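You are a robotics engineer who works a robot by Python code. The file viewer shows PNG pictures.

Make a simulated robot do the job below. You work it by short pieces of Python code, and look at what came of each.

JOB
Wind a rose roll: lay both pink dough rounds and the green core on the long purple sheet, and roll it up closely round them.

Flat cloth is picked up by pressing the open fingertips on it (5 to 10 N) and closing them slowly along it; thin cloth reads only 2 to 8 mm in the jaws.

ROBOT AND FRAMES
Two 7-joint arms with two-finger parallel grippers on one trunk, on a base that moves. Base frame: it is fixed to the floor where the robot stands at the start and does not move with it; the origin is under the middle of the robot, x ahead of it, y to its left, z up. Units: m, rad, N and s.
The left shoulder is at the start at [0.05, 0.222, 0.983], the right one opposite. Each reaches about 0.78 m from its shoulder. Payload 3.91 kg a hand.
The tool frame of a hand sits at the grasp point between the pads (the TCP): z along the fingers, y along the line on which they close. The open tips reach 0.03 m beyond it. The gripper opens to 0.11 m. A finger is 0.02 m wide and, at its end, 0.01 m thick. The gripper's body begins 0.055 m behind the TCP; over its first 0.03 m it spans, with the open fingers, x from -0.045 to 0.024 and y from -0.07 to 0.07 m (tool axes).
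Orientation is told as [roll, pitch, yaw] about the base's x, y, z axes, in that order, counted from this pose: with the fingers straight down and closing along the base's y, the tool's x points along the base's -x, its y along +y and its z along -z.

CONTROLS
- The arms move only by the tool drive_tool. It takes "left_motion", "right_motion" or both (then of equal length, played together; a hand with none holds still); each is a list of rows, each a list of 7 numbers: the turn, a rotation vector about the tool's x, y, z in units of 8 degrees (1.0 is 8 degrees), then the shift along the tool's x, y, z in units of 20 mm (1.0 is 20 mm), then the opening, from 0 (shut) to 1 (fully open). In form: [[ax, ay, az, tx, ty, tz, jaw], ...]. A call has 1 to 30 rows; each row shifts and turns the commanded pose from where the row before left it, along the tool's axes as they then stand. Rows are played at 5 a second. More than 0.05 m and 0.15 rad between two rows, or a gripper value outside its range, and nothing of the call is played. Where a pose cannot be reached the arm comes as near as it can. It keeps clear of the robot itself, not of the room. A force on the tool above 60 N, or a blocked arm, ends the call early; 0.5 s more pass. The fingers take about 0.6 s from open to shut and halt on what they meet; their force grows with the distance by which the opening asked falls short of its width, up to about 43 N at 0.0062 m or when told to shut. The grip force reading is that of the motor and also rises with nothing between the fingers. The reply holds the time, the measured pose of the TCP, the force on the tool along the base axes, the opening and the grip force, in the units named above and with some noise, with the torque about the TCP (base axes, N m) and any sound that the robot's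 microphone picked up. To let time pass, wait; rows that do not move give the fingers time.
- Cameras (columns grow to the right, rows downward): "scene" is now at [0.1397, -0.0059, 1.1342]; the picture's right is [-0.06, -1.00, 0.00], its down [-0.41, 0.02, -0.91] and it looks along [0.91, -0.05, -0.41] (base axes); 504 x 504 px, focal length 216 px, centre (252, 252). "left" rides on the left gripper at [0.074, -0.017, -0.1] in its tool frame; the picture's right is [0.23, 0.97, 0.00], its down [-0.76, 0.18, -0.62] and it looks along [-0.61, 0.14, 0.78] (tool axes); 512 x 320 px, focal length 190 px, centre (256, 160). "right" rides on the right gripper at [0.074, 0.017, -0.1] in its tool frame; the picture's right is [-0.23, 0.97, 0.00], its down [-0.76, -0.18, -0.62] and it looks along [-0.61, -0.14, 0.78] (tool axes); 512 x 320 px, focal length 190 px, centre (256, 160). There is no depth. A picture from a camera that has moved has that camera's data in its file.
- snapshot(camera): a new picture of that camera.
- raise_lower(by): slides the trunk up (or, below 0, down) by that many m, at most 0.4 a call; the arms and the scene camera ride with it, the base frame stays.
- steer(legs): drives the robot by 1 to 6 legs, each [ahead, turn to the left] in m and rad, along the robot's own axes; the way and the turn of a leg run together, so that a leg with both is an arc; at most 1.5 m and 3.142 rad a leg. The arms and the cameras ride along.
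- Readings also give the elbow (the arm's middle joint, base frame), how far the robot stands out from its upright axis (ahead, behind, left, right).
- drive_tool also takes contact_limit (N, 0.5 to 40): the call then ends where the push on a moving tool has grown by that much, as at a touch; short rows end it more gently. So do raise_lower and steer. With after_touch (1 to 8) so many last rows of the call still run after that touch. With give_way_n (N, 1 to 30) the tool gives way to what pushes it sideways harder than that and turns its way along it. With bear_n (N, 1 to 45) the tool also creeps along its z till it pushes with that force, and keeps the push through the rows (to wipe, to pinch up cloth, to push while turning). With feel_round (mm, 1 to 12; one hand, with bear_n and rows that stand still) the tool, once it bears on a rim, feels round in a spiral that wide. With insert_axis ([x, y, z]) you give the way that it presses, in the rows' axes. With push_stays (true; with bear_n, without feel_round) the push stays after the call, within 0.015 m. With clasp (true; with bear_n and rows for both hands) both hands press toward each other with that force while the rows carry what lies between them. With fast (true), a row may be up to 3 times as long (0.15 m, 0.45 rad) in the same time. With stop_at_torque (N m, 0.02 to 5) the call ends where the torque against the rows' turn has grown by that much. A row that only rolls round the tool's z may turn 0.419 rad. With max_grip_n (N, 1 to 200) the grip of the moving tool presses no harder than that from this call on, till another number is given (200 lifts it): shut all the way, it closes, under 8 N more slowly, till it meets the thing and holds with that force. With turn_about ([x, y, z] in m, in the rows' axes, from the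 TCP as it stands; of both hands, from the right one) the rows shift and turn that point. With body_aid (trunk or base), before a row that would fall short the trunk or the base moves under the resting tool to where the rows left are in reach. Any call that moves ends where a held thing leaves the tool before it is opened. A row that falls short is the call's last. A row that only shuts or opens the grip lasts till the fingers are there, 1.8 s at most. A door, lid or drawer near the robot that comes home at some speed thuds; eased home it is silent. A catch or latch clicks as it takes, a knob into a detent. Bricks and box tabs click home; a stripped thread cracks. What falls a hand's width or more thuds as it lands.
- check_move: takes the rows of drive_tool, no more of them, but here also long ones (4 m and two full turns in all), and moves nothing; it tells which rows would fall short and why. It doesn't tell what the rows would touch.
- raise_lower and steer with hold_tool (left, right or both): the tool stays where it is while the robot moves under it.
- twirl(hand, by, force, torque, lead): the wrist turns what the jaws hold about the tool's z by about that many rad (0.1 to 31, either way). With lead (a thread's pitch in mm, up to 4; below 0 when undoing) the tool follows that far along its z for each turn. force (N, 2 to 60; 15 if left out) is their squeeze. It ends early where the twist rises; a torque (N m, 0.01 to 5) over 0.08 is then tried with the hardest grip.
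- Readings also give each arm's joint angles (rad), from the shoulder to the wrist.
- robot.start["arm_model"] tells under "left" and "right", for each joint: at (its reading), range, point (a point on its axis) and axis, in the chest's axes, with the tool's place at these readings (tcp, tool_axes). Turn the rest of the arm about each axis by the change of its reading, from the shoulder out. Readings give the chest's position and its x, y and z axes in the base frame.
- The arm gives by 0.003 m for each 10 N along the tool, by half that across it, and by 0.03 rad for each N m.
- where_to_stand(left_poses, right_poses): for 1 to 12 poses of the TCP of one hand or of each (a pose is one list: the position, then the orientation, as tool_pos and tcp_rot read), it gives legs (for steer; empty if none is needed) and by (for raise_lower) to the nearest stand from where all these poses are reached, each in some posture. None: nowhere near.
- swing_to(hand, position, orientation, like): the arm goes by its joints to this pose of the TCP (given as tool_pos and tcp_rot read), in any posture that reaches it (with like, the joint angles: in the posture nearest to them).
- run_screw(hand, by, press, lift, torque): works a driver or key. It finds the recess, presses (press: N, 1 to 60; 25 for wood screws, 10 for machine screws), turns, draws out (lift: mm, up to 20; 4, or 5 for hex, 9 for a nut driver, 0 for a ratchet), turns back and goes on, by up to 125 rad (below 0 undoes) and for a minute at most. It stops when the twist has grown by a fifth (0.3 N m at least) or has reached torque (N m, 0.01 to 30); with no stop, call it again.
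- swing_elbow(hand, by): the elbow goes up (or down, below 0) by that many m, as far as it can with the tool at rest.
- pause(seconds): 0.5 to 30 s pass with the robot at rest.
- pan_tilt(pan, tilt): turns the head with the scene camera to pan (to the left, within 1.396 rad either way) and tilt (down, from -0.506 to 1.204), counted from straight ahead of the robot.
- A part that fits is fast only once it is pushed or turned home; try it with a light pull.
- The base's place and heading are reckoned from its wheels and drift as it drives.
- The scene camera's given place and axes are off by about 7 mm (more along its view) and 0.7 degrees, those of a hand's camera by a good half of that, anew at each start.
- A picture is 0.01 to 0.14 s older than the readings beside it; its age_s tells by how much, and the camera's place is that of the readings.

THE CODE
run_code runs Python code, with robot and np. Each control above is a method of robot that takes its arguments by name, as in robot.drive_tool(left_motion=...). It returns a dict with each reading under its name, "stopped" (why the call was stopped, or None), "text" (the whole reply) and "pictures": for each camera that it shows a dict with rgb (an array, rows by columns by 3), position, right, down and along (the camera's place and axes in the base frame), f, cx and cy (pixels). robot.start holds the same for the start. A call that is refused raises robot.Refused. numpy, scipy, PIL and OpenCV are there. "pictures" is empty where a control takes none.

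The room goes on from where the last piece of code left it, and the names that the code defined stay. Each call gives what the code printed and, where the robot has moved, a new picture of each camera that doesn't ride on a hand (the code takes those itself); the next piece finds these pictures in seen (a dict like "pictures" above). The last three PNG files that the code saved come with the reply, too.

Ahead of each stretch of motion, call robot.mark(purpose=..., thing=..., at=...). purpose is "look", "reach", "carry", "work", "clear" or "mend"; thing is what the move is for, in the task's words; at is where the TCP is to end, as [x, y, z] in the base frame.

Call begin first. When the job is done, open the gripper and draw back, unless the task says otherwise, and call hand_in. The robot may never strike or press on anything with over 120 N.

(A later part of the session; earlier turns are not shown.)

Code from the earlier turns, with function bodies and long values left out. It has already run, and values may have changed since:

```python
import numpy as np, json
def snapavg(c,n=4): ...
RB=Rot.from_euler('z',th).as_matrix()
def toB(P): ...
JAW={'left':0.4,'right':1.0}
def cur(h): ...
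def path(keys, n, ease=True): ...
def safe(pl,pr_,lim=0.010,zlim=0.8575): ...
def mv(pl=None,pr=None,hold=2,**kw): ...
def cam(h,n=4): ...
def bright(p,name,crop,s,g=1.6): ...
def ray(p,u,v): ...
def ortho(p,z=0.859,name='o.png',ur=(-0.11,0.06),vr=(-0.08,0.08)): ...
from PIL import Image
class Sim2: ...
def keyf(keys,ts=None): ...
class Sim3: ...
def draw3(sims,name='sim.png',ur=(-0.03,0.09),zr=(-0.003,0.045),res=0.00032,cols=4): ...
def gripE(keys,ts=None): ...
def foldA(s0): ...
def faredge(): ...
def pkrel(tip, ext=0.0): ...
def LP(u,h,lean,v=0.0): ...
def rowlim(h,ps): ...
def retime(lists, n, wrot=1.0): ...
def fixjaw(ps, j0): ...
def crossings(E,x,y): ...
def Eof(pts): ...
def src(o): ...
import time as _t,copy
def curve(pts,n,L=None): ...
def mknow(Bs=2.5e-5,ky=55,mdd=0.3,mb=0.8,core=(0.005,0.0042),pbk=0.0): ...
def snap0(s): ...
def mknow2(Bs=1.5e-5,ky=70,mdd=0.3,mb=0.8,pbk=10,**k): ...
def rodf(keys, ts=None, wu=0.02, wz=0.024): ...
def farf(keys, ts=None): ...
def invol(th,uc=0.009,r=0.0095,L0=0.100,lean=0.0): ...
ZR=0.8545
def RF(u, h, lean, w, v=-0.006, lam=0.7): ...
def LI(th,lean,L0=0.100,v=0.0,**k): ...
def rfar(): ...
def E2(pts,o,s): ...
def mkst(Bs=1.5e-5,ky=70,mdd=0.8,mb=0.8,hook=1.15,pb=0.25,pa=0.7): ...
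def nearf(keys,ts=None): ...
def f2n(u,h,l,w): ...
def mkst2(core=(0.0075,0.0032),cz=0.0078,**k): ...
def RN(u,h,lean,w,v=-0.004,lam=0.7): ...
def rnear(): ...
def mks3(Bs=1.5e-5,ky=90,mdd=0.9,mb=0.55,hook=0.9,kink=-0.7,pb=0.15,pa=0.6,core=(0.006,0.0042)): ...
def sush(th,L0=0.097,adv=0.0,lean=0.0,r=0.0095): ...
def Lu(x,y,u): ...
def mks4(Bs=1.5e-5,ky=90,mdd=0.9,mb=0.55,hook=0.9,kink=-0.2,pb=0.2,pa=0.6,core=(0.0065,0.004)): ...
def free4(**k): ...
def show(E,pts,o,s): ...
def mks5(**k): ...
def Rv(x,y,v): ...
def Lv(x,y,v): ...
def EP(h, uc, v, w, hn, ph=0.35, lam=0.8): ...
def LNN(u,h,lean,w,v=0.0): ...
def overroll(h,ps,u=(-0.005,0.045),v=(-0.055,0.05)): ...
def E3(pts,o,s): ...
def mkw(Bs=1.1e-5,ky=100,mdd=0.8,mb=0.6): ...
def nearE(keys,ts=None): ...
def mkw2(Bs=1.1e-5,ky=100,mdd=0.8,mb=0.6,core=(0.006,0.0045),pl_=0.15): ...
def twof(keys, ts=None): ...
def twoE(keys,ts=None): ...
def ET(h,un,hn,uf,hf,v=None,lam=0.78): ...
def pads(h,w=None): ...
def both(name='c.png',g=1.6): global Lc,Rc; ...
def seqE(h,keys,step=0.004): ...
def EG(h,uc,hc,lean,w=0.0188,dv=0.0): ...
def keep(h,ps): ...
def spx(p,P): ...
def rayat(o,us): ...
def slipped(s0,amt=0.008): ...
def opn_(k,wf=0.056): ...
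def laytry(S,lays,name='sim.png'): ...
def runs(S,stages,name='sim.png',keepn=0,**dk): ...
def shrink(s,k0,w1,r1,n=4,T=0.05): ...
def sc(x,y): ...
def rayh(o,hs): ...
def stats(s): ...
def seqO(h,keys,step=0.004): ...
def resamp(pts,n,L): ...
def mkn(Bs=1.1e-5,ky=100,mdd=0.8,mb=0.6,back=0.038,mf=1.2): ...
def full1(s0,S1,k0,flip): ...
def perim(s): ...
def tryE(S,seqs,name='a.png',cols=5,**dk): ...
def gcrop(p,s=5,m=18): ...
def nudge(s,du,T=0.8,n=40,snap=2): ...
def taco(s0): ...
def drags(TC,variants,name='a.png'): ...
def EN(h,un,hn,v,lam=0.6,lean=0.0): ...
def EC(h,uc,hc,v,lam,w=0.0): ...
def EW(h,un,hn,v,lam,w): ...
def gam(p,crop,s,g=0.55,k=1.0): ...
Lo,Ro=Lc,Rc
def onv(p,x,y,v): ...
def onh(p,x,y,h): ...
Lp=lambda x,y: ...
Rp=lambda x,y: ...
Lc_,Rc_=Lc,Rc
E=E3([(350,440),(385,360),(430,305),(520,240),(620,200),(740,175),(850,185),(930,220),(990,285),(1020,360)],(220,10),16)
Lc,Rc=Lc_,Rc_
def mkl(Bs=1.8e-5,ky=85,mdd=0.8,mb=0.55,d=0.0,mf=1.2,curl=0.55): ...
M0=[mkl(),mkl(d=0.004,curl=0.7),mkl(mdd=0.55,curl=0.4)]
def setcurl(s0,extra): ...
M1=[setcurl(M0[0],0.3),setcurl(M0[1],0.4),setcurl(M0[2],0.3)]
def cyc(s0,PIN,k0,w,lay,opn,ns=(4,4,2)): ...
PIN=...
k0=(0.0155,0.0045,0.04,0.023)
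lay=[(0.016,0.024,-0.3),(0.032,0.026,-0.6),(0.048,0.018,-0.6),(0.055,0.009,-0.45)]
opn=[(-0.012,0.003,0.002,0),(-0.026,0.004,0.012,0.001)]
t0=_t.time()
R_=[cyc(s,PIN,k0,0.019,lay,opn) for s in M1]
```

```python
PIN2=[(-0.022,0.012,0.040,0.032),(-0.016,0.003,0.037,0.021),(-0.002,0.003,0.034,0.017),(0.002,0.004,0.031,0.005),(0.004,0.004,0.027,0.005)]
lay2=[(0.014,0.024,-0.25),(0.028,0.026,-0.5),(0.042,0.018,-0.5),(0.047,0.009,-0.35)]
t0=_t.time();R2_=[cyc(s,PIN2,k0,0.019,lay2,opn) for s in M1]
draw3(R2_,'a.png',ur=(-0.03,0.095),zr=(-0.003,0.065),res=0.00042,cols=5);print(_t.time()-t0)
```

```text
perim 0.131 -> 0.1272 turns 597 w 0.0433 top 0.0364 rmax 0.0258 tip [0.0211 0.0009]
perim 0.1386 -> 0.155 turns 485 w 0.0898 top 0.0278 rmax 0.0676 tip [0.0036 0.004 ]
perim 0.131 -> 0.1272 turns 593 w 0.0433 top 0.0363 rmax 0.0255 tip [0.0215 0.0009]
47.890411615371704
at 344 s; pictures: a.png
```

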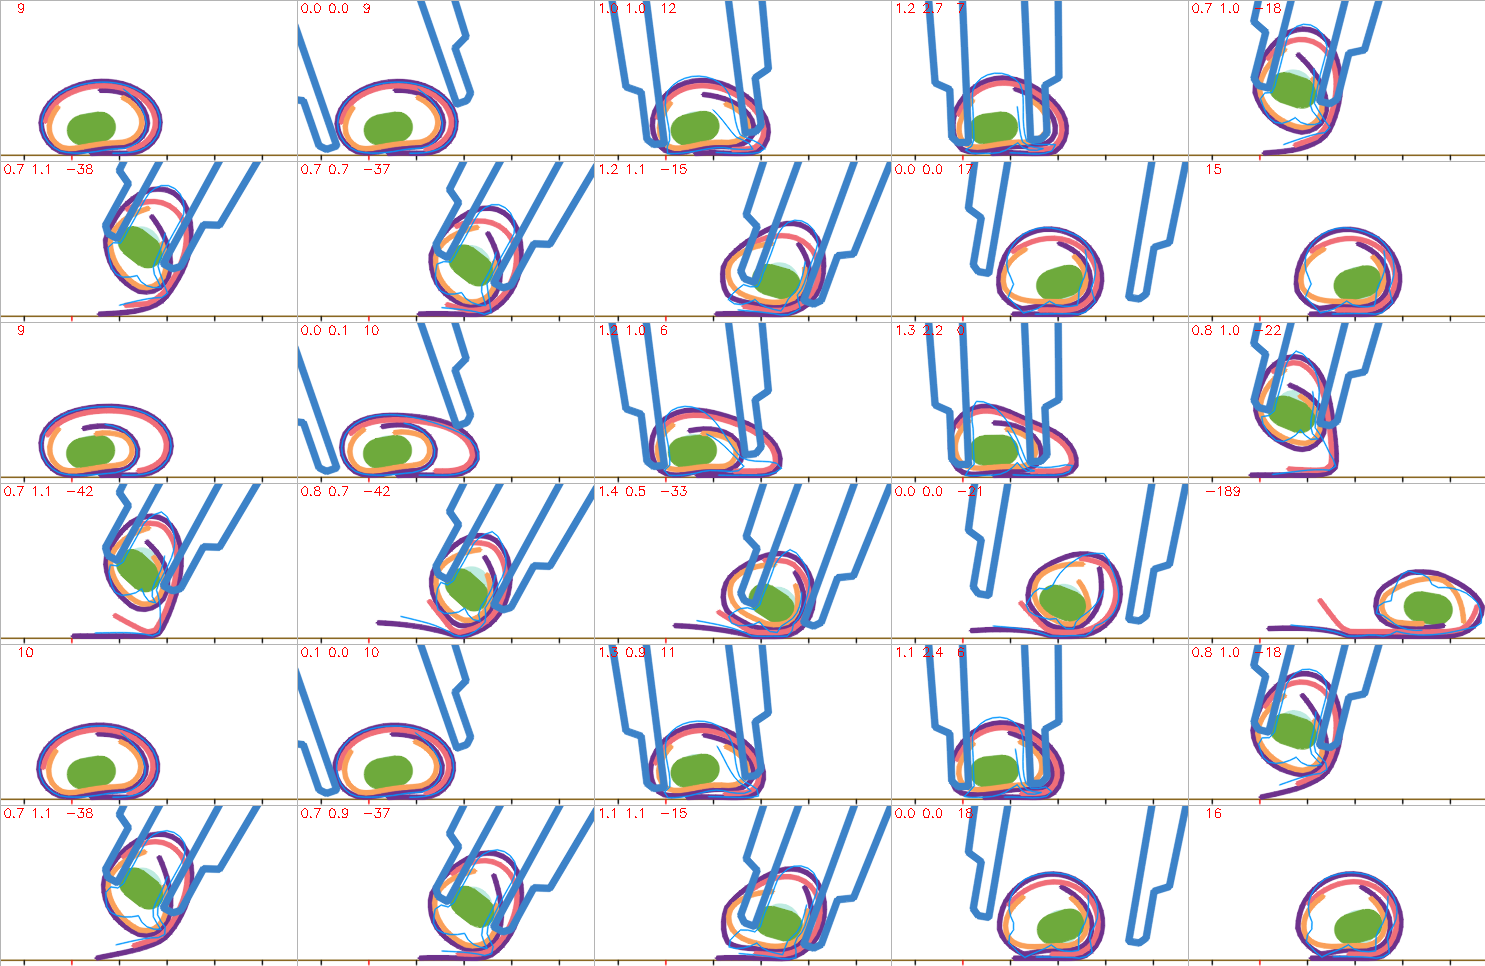

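```python
VL,VR=0.035,-0.040
P_={}
for h,sg,v0,uc in (('left',1,0.056,0.012),('right',-1,0.060,0.011)):
    V_=VL if sg>0 else VR
    ks_=[cur(h),EW(h,uc-0.002,0.008,sg*(v0+0.014),1.0,0.004),ET(h,-0.016,0.022,0.040,0.034,v=sg*(v0+0.008),lam=0.86),ET(h,-0.023,0.017,0.042,0.035,v=V_+sg*0.006),ET(h,-0.022,0.011,0.042,0.030,v=V_)]
    P_[h]=fixjaw(path(ks_,13),JAW[h])
pl,pr_=P_['left'],P_['right']
print(rowlim('left',pl),rowlim('right',pr_),[round(float(p[2])*0.11,4) for p in pl])
for h in P_: print(h,[[(toB(p+Rm@np.array([0.01,s_*j*0.055,0.03]))-[0,0,ZR]).round(3).tolist() for s_ in (-1,1)] for p,Rm,j in P_[h][1:9]])
safe(pl,pr_,0.02,0.8545)
robot.mark(purpose='reach',thing='the roll, by both its ends, to take the slack out of its outer turn',at=[float(x) for x in pr_[-1][0]])
r=mv(pl,pr_,2)
print(pads('left'),pads('right'))
Lc=cam('left',10);Rc=cam('right',10)
ortho(Lc,ZR+0.012,'a.png',ur=(-0.04,0.06),vr=(-0.08,0.08));ortho(Rc,ZR+0.012,'b.png',ur=(-0.04,0.06),vr=(-0.08,0.08))
both(g=1.7)
```

```text
(np.float64(0.072), np.float64(0.0083)) (np.float64(0.071), np.float64(0.0081)) [0.0, 0.0, 0.0041, 0.0111, 0.0242, 0.04, 0.0532, 0.0595, 0.0637, 0.0637, 0.0668, 0.0668, 0.0668]
left [[[0.012, 0.057, 0.022], [0.012, 0.057, 0.022]], [[0.014, 0.06, 0.025], [0.01, 0.06, 0.025]], [[0.017, 0.06, 0.029], [0.006, 0.06, 0.029]], [[0.022, 0.058, 0.035], [-0.002, 0.058, 0.033]], [[0.03, 0.056, 0.042], [-0.01, 0.056, 0.037]], [[0.035, 0.053, 0.048], [-0.017, 0.053, 0.037]], [[0.038, 0.05, 0.049], [-0.02, 0.05, 0.036]], [[0.039, 0.042, 0.049], [-0.023, 0.042, 0.034]]]
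right [[[0.011, -0.061, 0.022], [0.011, -0.061, 0.022]], [[0.009, -0.064, 0.024], [0.013, -0.064, 0.024]], [[0.005, -0.063, 0.028], [0.016, -0.063, 0.028]], [[-0.001, -0.062, 0.032], [0.023, -0.062, 0.034]], [[-0.01, -0.06, 0.036], [0.03, -0.06, 0.041]], [[-0.017, -0.057, 0.037], [0.035, -0.057, 0.047]], [[-0.02, -0.054, 0.035], [0.038, -0.054, 0.048]], [[-0.024, -0.047, 0.033], [0.038, -0.047, 0.048]]]
clearance 0.048 lowest 0.8577 every row is in reach
t 350.2 stopped None
left residual [ 0.0011  0.0004 -0.    ]
left F [ 0.03 -0.31  0.48] w 0.0668
right residual [-0.0004 -0.0016  0.0011]
right F [-0.14 -0.39  0.4 ] w 0.0664
pad edge [-0.0235  0.0287  0.8723] tipL [0.0085 0.0287 0.8818] tipR [ 0.0081 -0.0341  0.8814]
[[-0.0217, 0.0351, 0.011], [0.0423, 0.0351, 0.03]] [[-0.0221, -0.0405, 0.0113], [0.0419, -0.0405, 0.0303]]
at 350 s; pictures: scene, a.png, b.png, c.png
```

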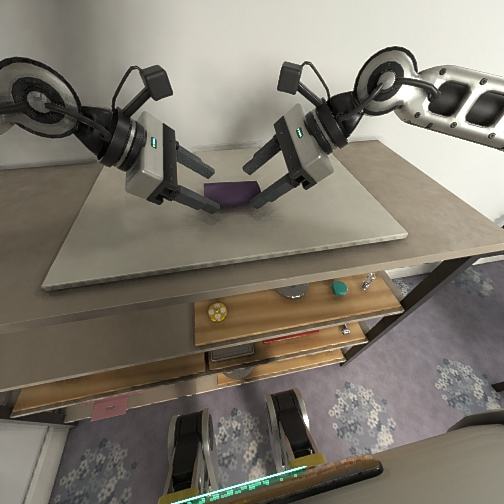

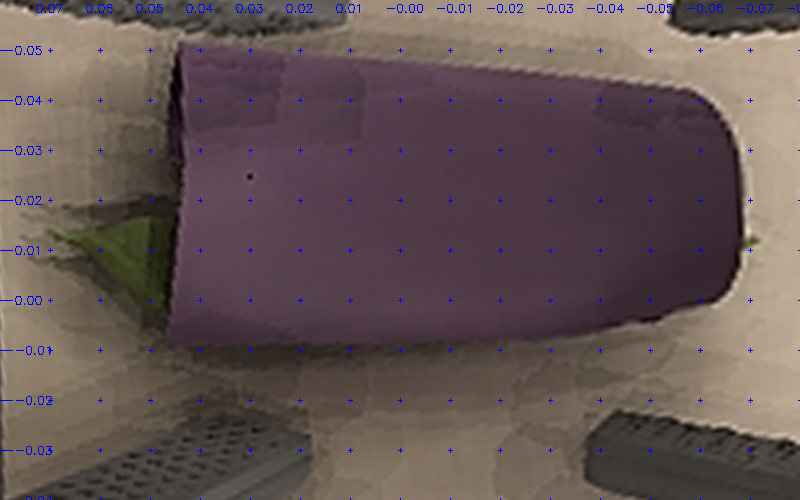

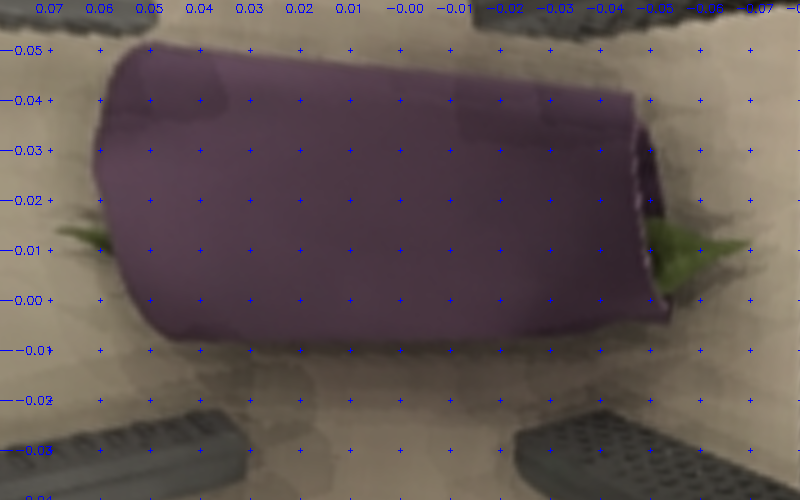

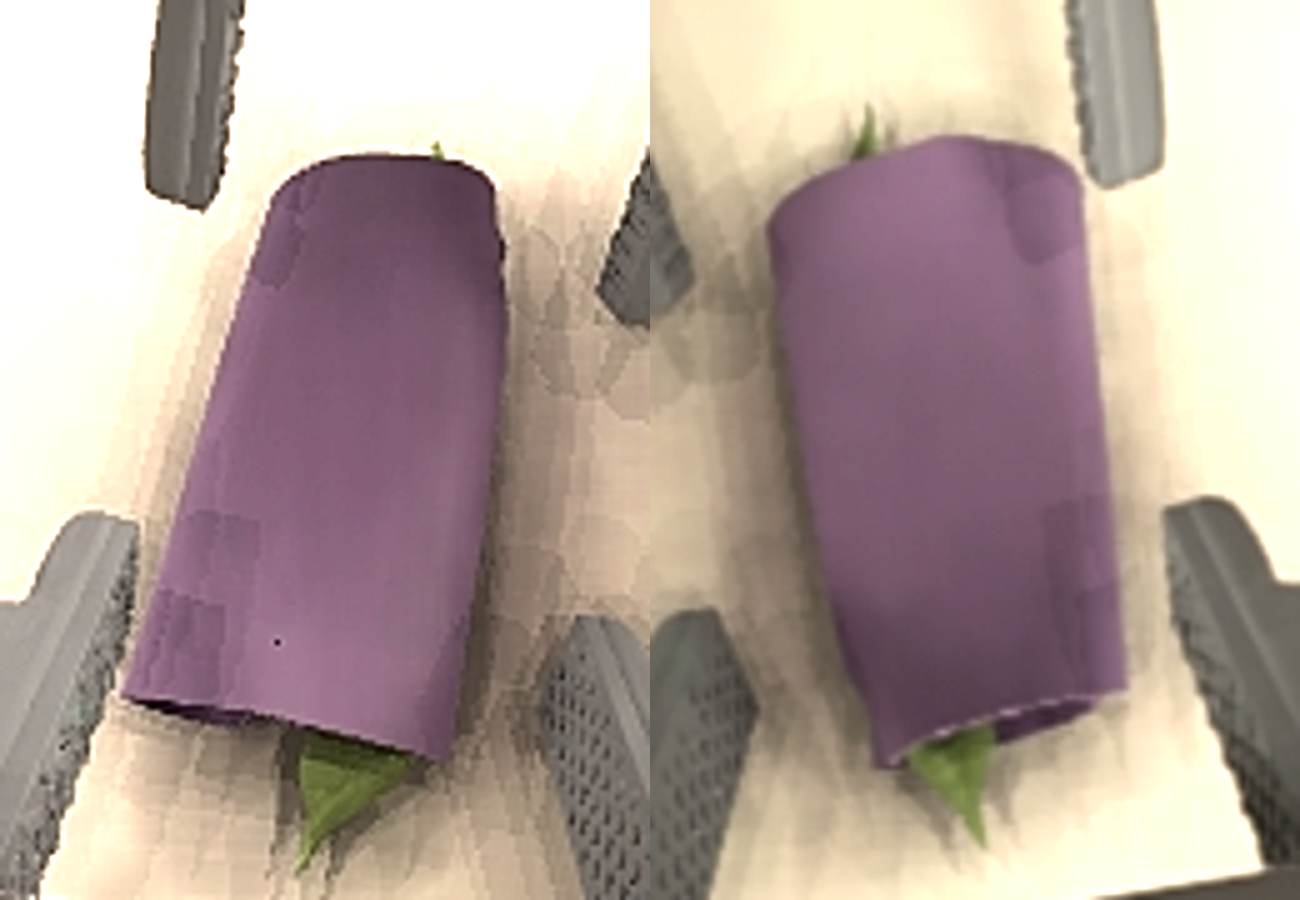

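```python
def keyrows(h,keys,n):
    f=keyf(keys);return fixjaw([ET(h,*f(k/n)) for k in range(1,n+1)],JAW[h])
kl=[(-0.022,0.011,0.042,0.030),(-0.0205,0.006,0.0405,0.022),(-0.017,0.003,0.037,0.013),(-0.013,0.002,0.033,0.0058)]
kr=[(-0.022,0.011,0.042,0.030),(-0.019,0.006,0.0415,0.022),(-0.015,0.003,0.0395,0.013),(-0.010,0.002,0.0365,0.0058)]
pl=keyrows('left',kl,6);pr_=keyrows('right',kr,6)
print(rowlim('left',pl),rowlim('right',pr_),[round(float(p[2])*0.11,4) for p in pl],[round(float(p[2])*0.11,4) for p in pr_]);safe(pl,pr_,0.02,0.8545)
robot.mark(purpose='work',thing='purple sheet: smooth the slack of the outer turn down behind the inner turn',at=[float(x) for x in pr_[-1][0]])
r=mv(pl,pr_,2)
print(pads('left'),pads('right'))
Lc=cam('left',10);Rc=cam('right',10)
ortho(Lc,ZR+0.012,'a.png',ur=(-0.03,0.07),vr=(-0.08,0.08));ortho(Rc,ZR+0.012,'b.png',ur=(-0.03,0.07),vr=(-0.08,0.08))
both(g=1.7)
```

```text
(np.float64(0.054), np.float64(0.0032)) (np.float64(0.053), np.float64(0.0038)) [0.0668, 0.0631, 0.0594, 0.0549, 0.0506, 0.0462] [0.0668, 0.0626, 0.0593, 0.0554, 0.0512, 0.0467]
clearance 0.048 lowest 0.8548 every row is in reach
t 352.1 stopped None
left residual [-0.0006  0.0002  0.0001]
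left F [0.44 0.59 0.48] w 0.0466
right residual [-0.0009 -0.0005  0.0008]
right F [0.24 0.15 0.32] w 0.0485
pad edge [-0.0139  0.0287  0.8635] tipL [0.0093 0.0287 0.8654] tipR [ 0.0125 -0.0338  0.865 ]
[[-0.0132, 0.0351, 0.002], [0.0328, 0.0351, 0.0058]] [[-0.0103, -0.0402, 0.0023], [0.0362, -0.0402, 0.0061]]
at 352 s; pictures: scene, a.png, b.png, c.png
```

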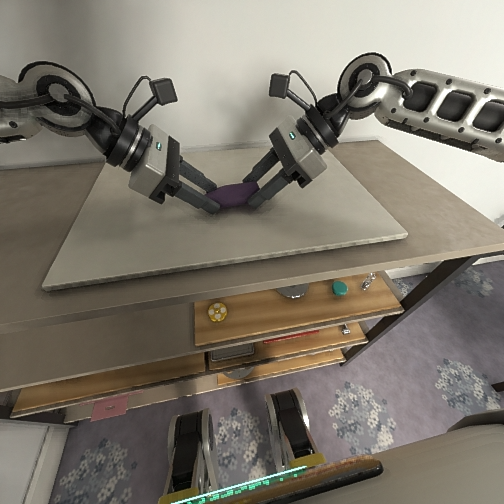

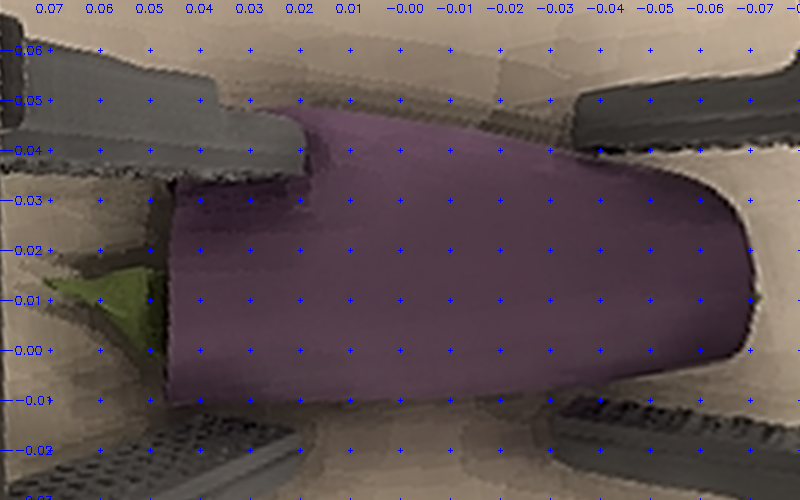

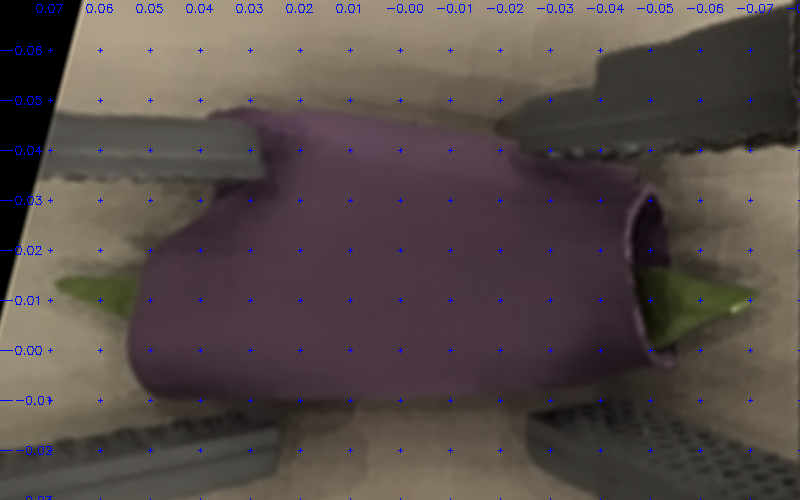

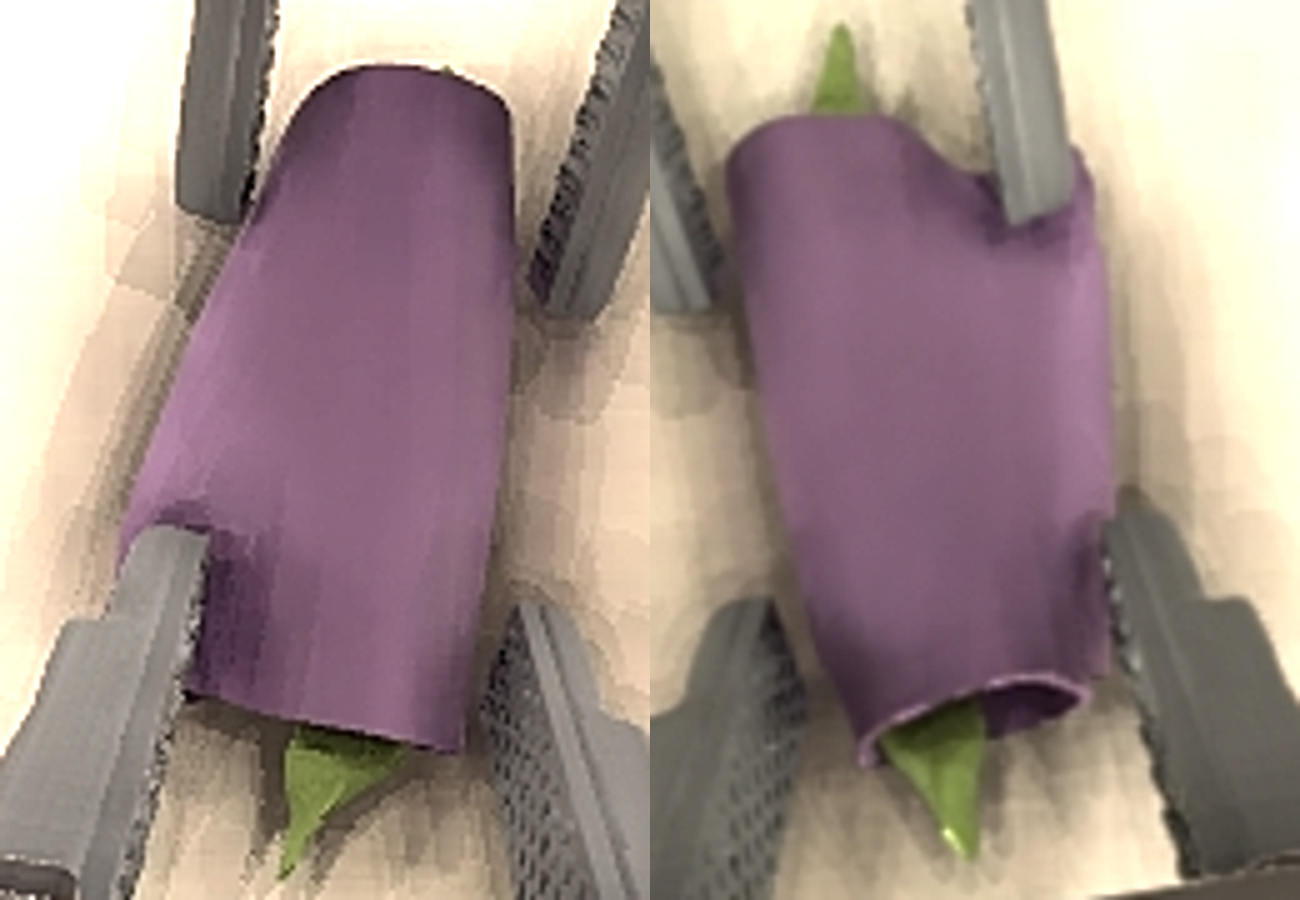

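```python
Rq=lambda x,y:(Rc,197+(x-650)/5,5+y/5)
print('left edge',[onv(*Rq(*q),0.046) for q in [(727,165),(740,135),(770,118),(830,115),(885,117),(912,130),(940,158),(970,173),(995,173),(1078,150)]])
Lq=lambda x,y:(Lc,185+x/5,10+y/5)
print('right edge',[onv(*Lq(*q),-0.051) for q in [(270,160),(295,110),(330,76),(380,64),(440,72),(490,92),(512,125)]])
im=Image.new('RGB',(1280,1400));im.paste(gam(Lc,(210,130,290,173),16),(0,0));im.paste(gam(Rc,(207,15,287,58),16),(0,700));im.save('c.png')
S_=snapavg('scene',12);bright(S_,'s.png',(182,165,278,228),13,2.0)
```

```text
left edge [(-0.0087, 0.0148), (-0.0049, 0.02), (0.0004, 0.0219), (0.0095, 0.02), (0.0179, 0.0173), (0.0218, 0.0136), (0.0258, 0.0064), (0.0307, 0.0015), (0.035, 0.0002), (0.0496, 0.0014)]
right edge [(0.0382, 0.0075), (0.0339, 0.0198), (0.0286, 0.028), (0.0212, 0.0322), (0.0121, 0.0331), (0.0041, 0.0316), (-0.0007, 0.0264)]
at 352 s; pictures: c.png, s.png
```

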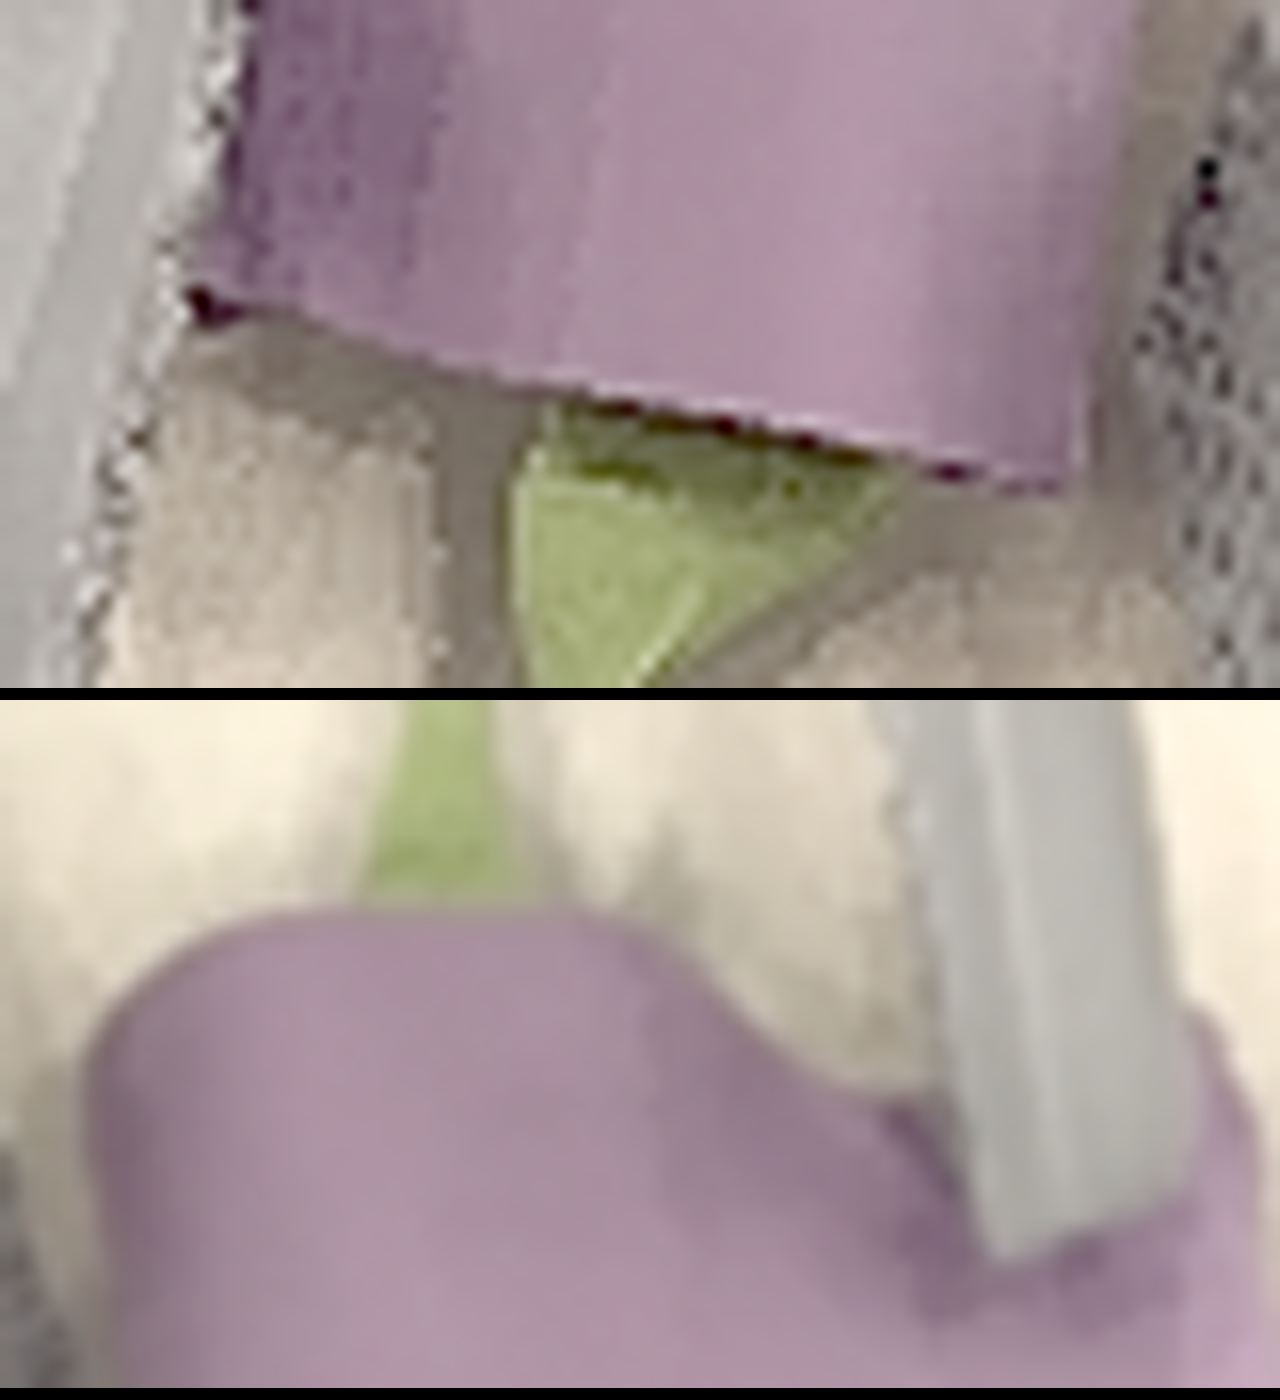

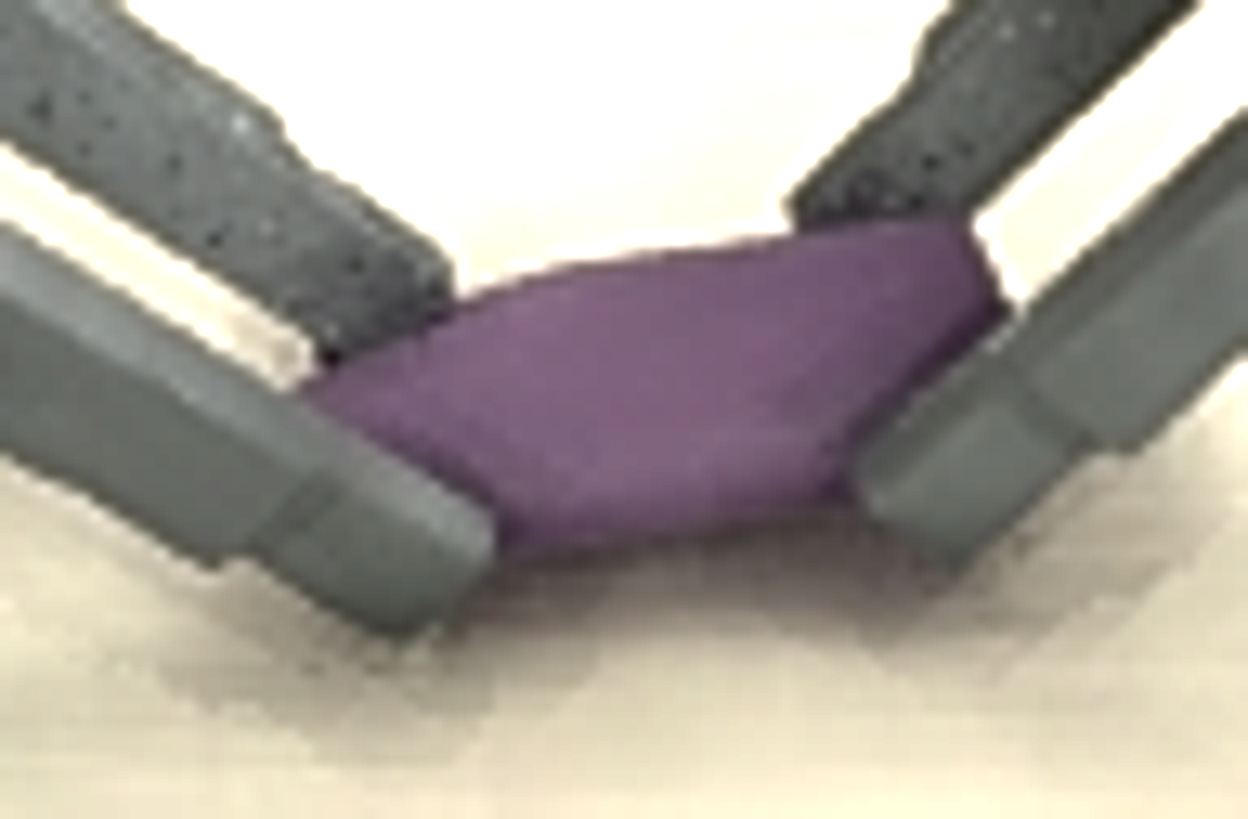

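```python
kl=[(-0.013,0.002,0.033,0.0058),(-0.008,0.002,0.026,0.0055),(0.0015,0.0035,0.0210,0.0048)]
kr=[(-0.010,0.002,0.0365,0.0058),(-0.006,0.002,0.028,0.005),(0.002,0.0035,0.0215,0.0048)]
pl=seqE('left',kl,0.0038);pr_=seqE('right',kr,0.0039)
print(len(pl),len(pr_),rowlim('left',pl),rowlim('right',pr_),[round(float(p[2])*0.11,4) for p in pl],[round(float(p[2])*0.11,4) for p in pr_]);safe(pl,pr_,0.02,0.8545)
robot.mark(purpose='reach',thing='the roll, by both its ends',at=[float(x) for x in pr_[-1][0]])
r=mv(pl,pr_,3,max_grip_n=3)
print(pads('left'),pads('right'));print({k:v for k,v in r.items() if 'grip' in k})
both(g=1.7)
S_=snapavg('scene',12);bright(S_,'s.png',(182,165,278,228),13,2.0)
```

```text
7 7 (np.float64(0.014), np.float64(0.001)) (np.float64(0.008), np.float64(0.0008)) [0.0424, 0.0386, 0.0348, 0.0309, 0.0271, 0.0233, 0.0195] [0.0428, 0.0389, 0.035, 0.0312, 0.0273, 0.0234, 0.0195]
clearance 0.048 lowest 0.8549 every row is in reach
t 354.2 stopped None
left residual [-0.0008  0.      0.0011]
left F [-0.5   0.32  1.97] w 0.0242
right residual [-0.0002  0.      0.0004]
right F [0.7  0.33 1.32] w 0.023
pad edge [-0.0015  0.0286  0.8652] tipL [0.0106 0.0286 0.866 ] tipR [ 0.0113 -0.0336  0.8651]
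[[0.0013, 0.035, 0.0038], [0.0208, 0.035, 0.0051]] [[0.002, -0.04, 0.0036], [0.0215, -0.04, 0.005]]
{'left_gripper_force': 2.4, 'right_gripper_force': 2.2}
at 354 s; pictures: scene, c.png, s.png
```

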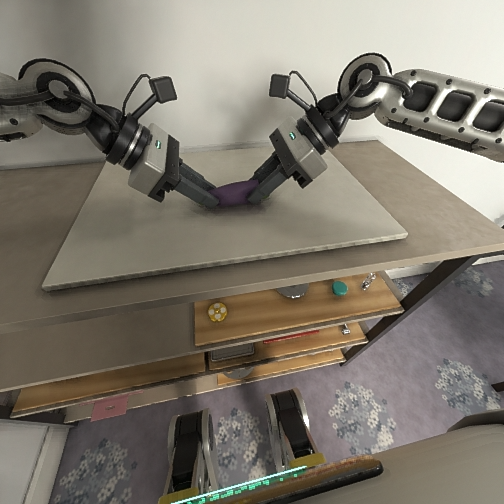

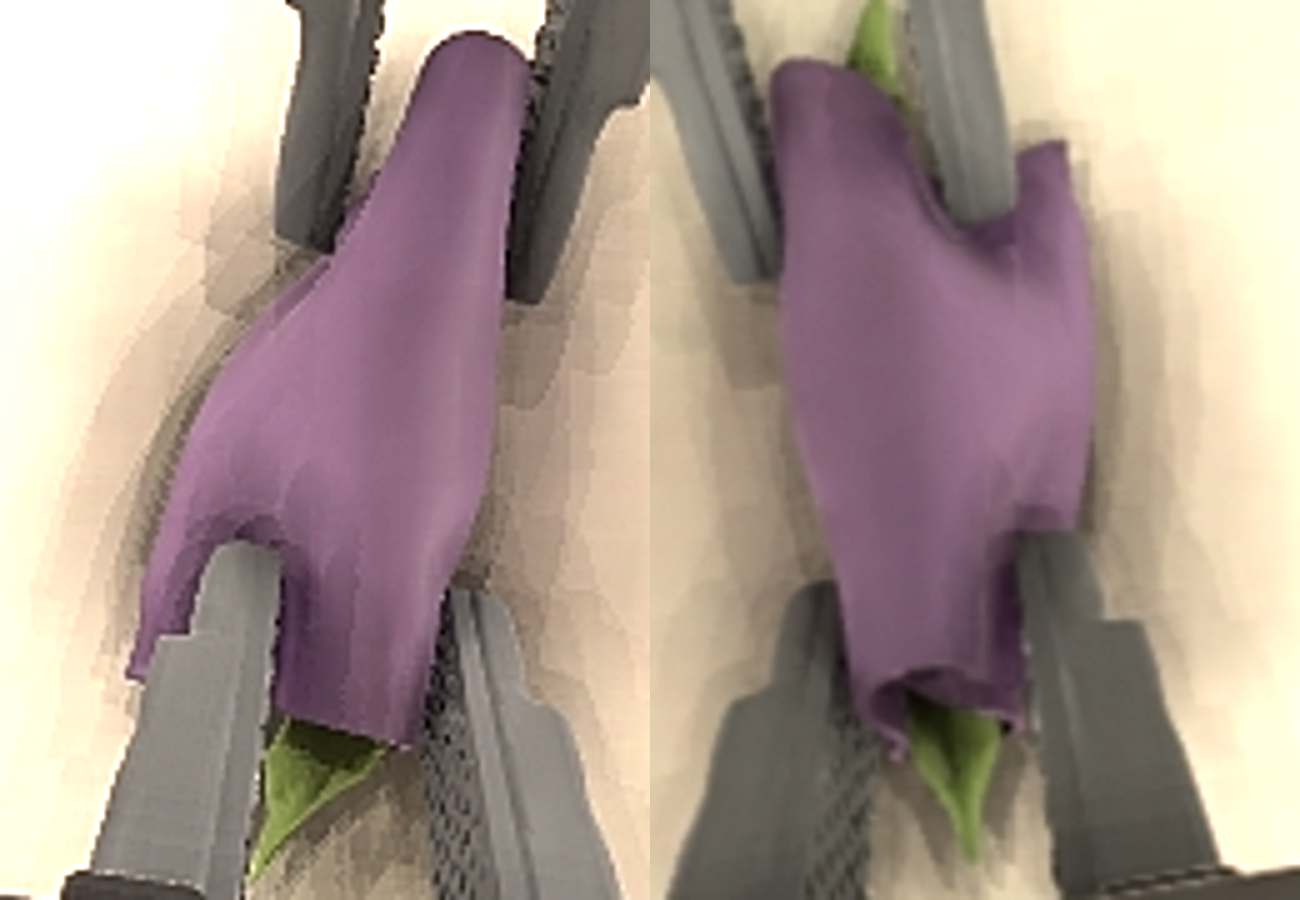

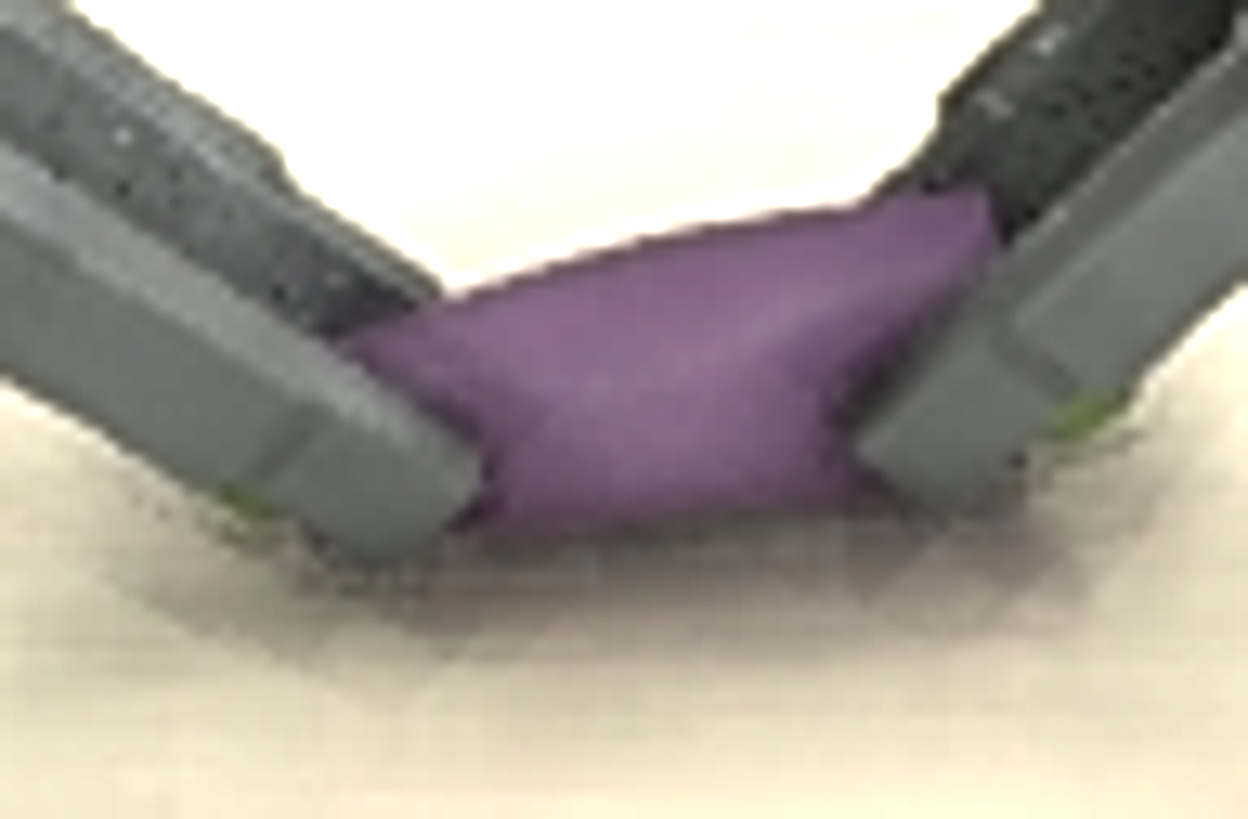

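```python
keys=[(0.012,0.016,-0.1),(0.017,0.026,-0.35),(0.026,0.029,-0.52)]
P_={h:keep(h,path([cur(h)]+[EG(h,*k,w=0.022) for k in keys],10)) for h in ('left','right')}
pl,pr_=P_['left'],P_['right']
print(rowlim('left',pl),rowlim('right',pr_));safe(pl,pr_,0.02,0.8565)
robot.mark(purpose='work',thing='the roll: lift it and draw it back over its loose end to tighten it',at=[float(x) for x in pr_[-1][0]])
r=mv(pl,pr_,2)
print(pads('left',r['left_width']),pads('right',r['right_width']));print({k:v for k,v in r.items() if 'grip' in k})
both(g=1.7)
S_=snapavg('scene',16);bright(S_,'s.png',(182,158,278,224),13,2.0)
```

```text
(np.float64(0.082), np.float64(0.0049)) (np.float64(0.083), np.float64(0.0049))
clearance 0.048 lowest 0.8599 every row is in reach
t 355.5 stopped stopped in row 5 (right hand): the held thing left the tool; the commanded pose is now the measured one
  > stopped in row 5 (right hand): the held thing left the tool; the commanded pose is now the measured one
left F [0.82 0.08 0.  ] w 0.0171
right F [-0.72 -0.81 -0.5 ] w 0.0194
pad edge [0.0045 0.0288 0.8739] tipL [0.013  0.0288 0.8734] tipR [ 0.0121 -0.0337  0.8739]
[[0.0041, 0.0352, 0.0124], [0.0211, 0.0352, 0.0113]] [[0.002, -0.0401, 0.0137], [0.0214, -0.0401, 0.0125]]
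{'left_gripper_force': 3.6, 'right_gripper_force': 0.7}
at 356 s; pictures: scene, c.png, s.png
```

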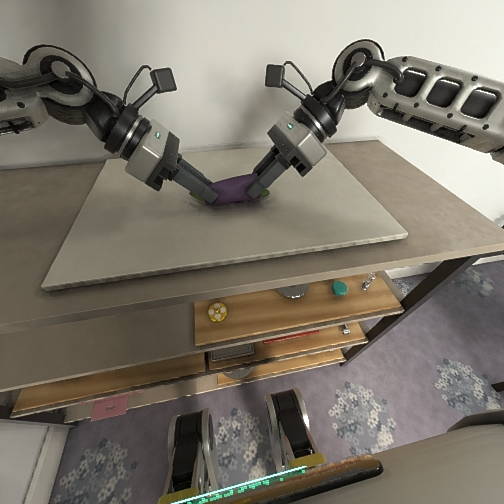

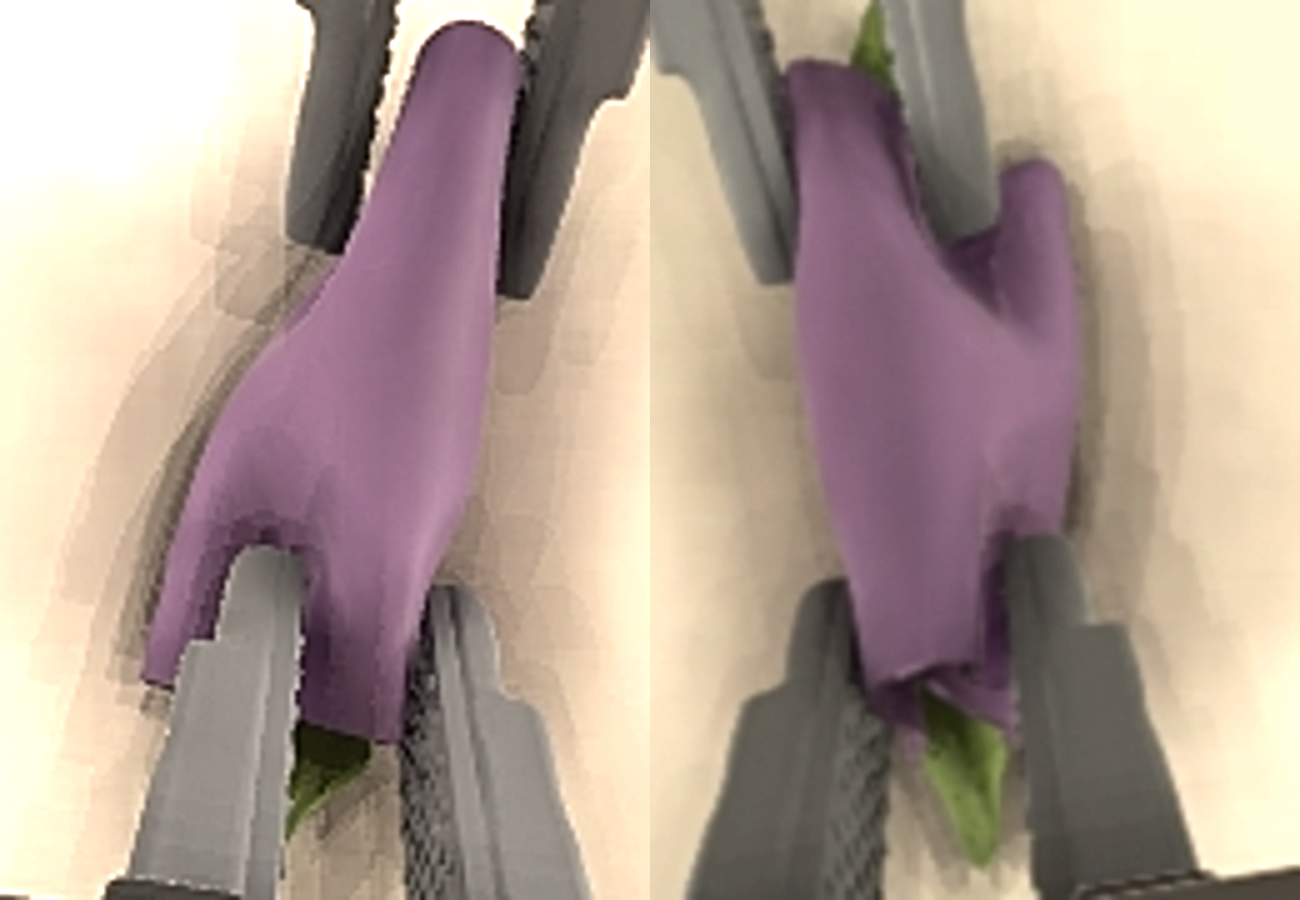

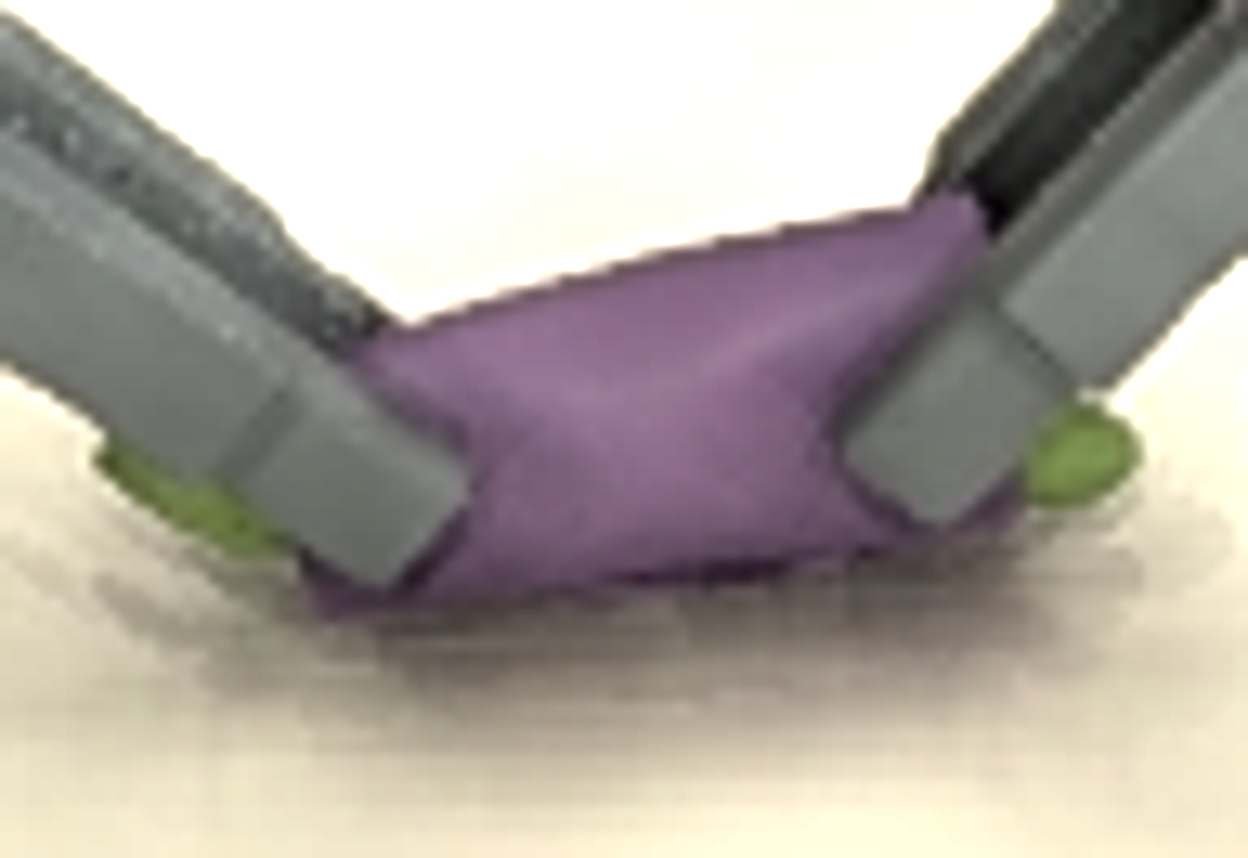

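```python
J_=0.0162/0.11;keys=[(0.016,0.024,-0.3),(0.026,0.029,-0.52)]
P_={h:[cur(h)[:2]+(J_,)]*2+[(p,Rm,J_) for p,Rm,j in path([cur(h)]+[EG(h,*k,w=0.017) for k in keys],8)] for h in ('left','right')}
pl,pr_=P_['left'],P_['right']
print(rowlim('left',pl),rowlim('right',pr_));safe(pl,pr_,0.02,0.8565)
robot.mark(purpose='work',thing='the roll: lift it and draw it back over its loose end to tighten it',at=[float(x) for x in pr_[-1][0]])
r=mv(pl,pr_,2)
print(pads('left',r['left_width']),pads('right',r['right_width']));print({k:v for k,v in r.items() if 'grip' in k})
both(g=1.7)
S_=snapavg('scene',16);bright(S_,'s.png',(182,158,278,224),13,2.0)
```

```text
(np.float64(0.074), np.float64(0.0046)) (np.float64(0.074), np.float64(0.0047))
clearance 0.048 lowest 0.8653 every row is in reach
t 358.5 stopped stopped in row 12 (left hand): the held thing left the tool; the commanded pose is now the measured one
  > stopped in row 12 (left hand): the held thing left the tool; the commanded pose is now the measured one
left F [ 0.72  1.36 -0.12] w 0.0193
right F [ 0.21 -1.42 -0.51] w 0.0157
pad edge [0.0171 0.0282 0.8941] tipL [0.0255 0.0282 0.8894] tipR [ 0.0279 -0.0345  0.8889]
[[0.014, 0.0346, 0.0334], [0.0309, 0.0346, 0.0239]] [[0.018, -0.041, 0.0328], [0.0316, -0.0409, 0.0251]]
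{'left_gripper_force': 0.7, 'right_gripper_force': 1.4}
at 359 s; pictures: scene, c.png, s.png
```

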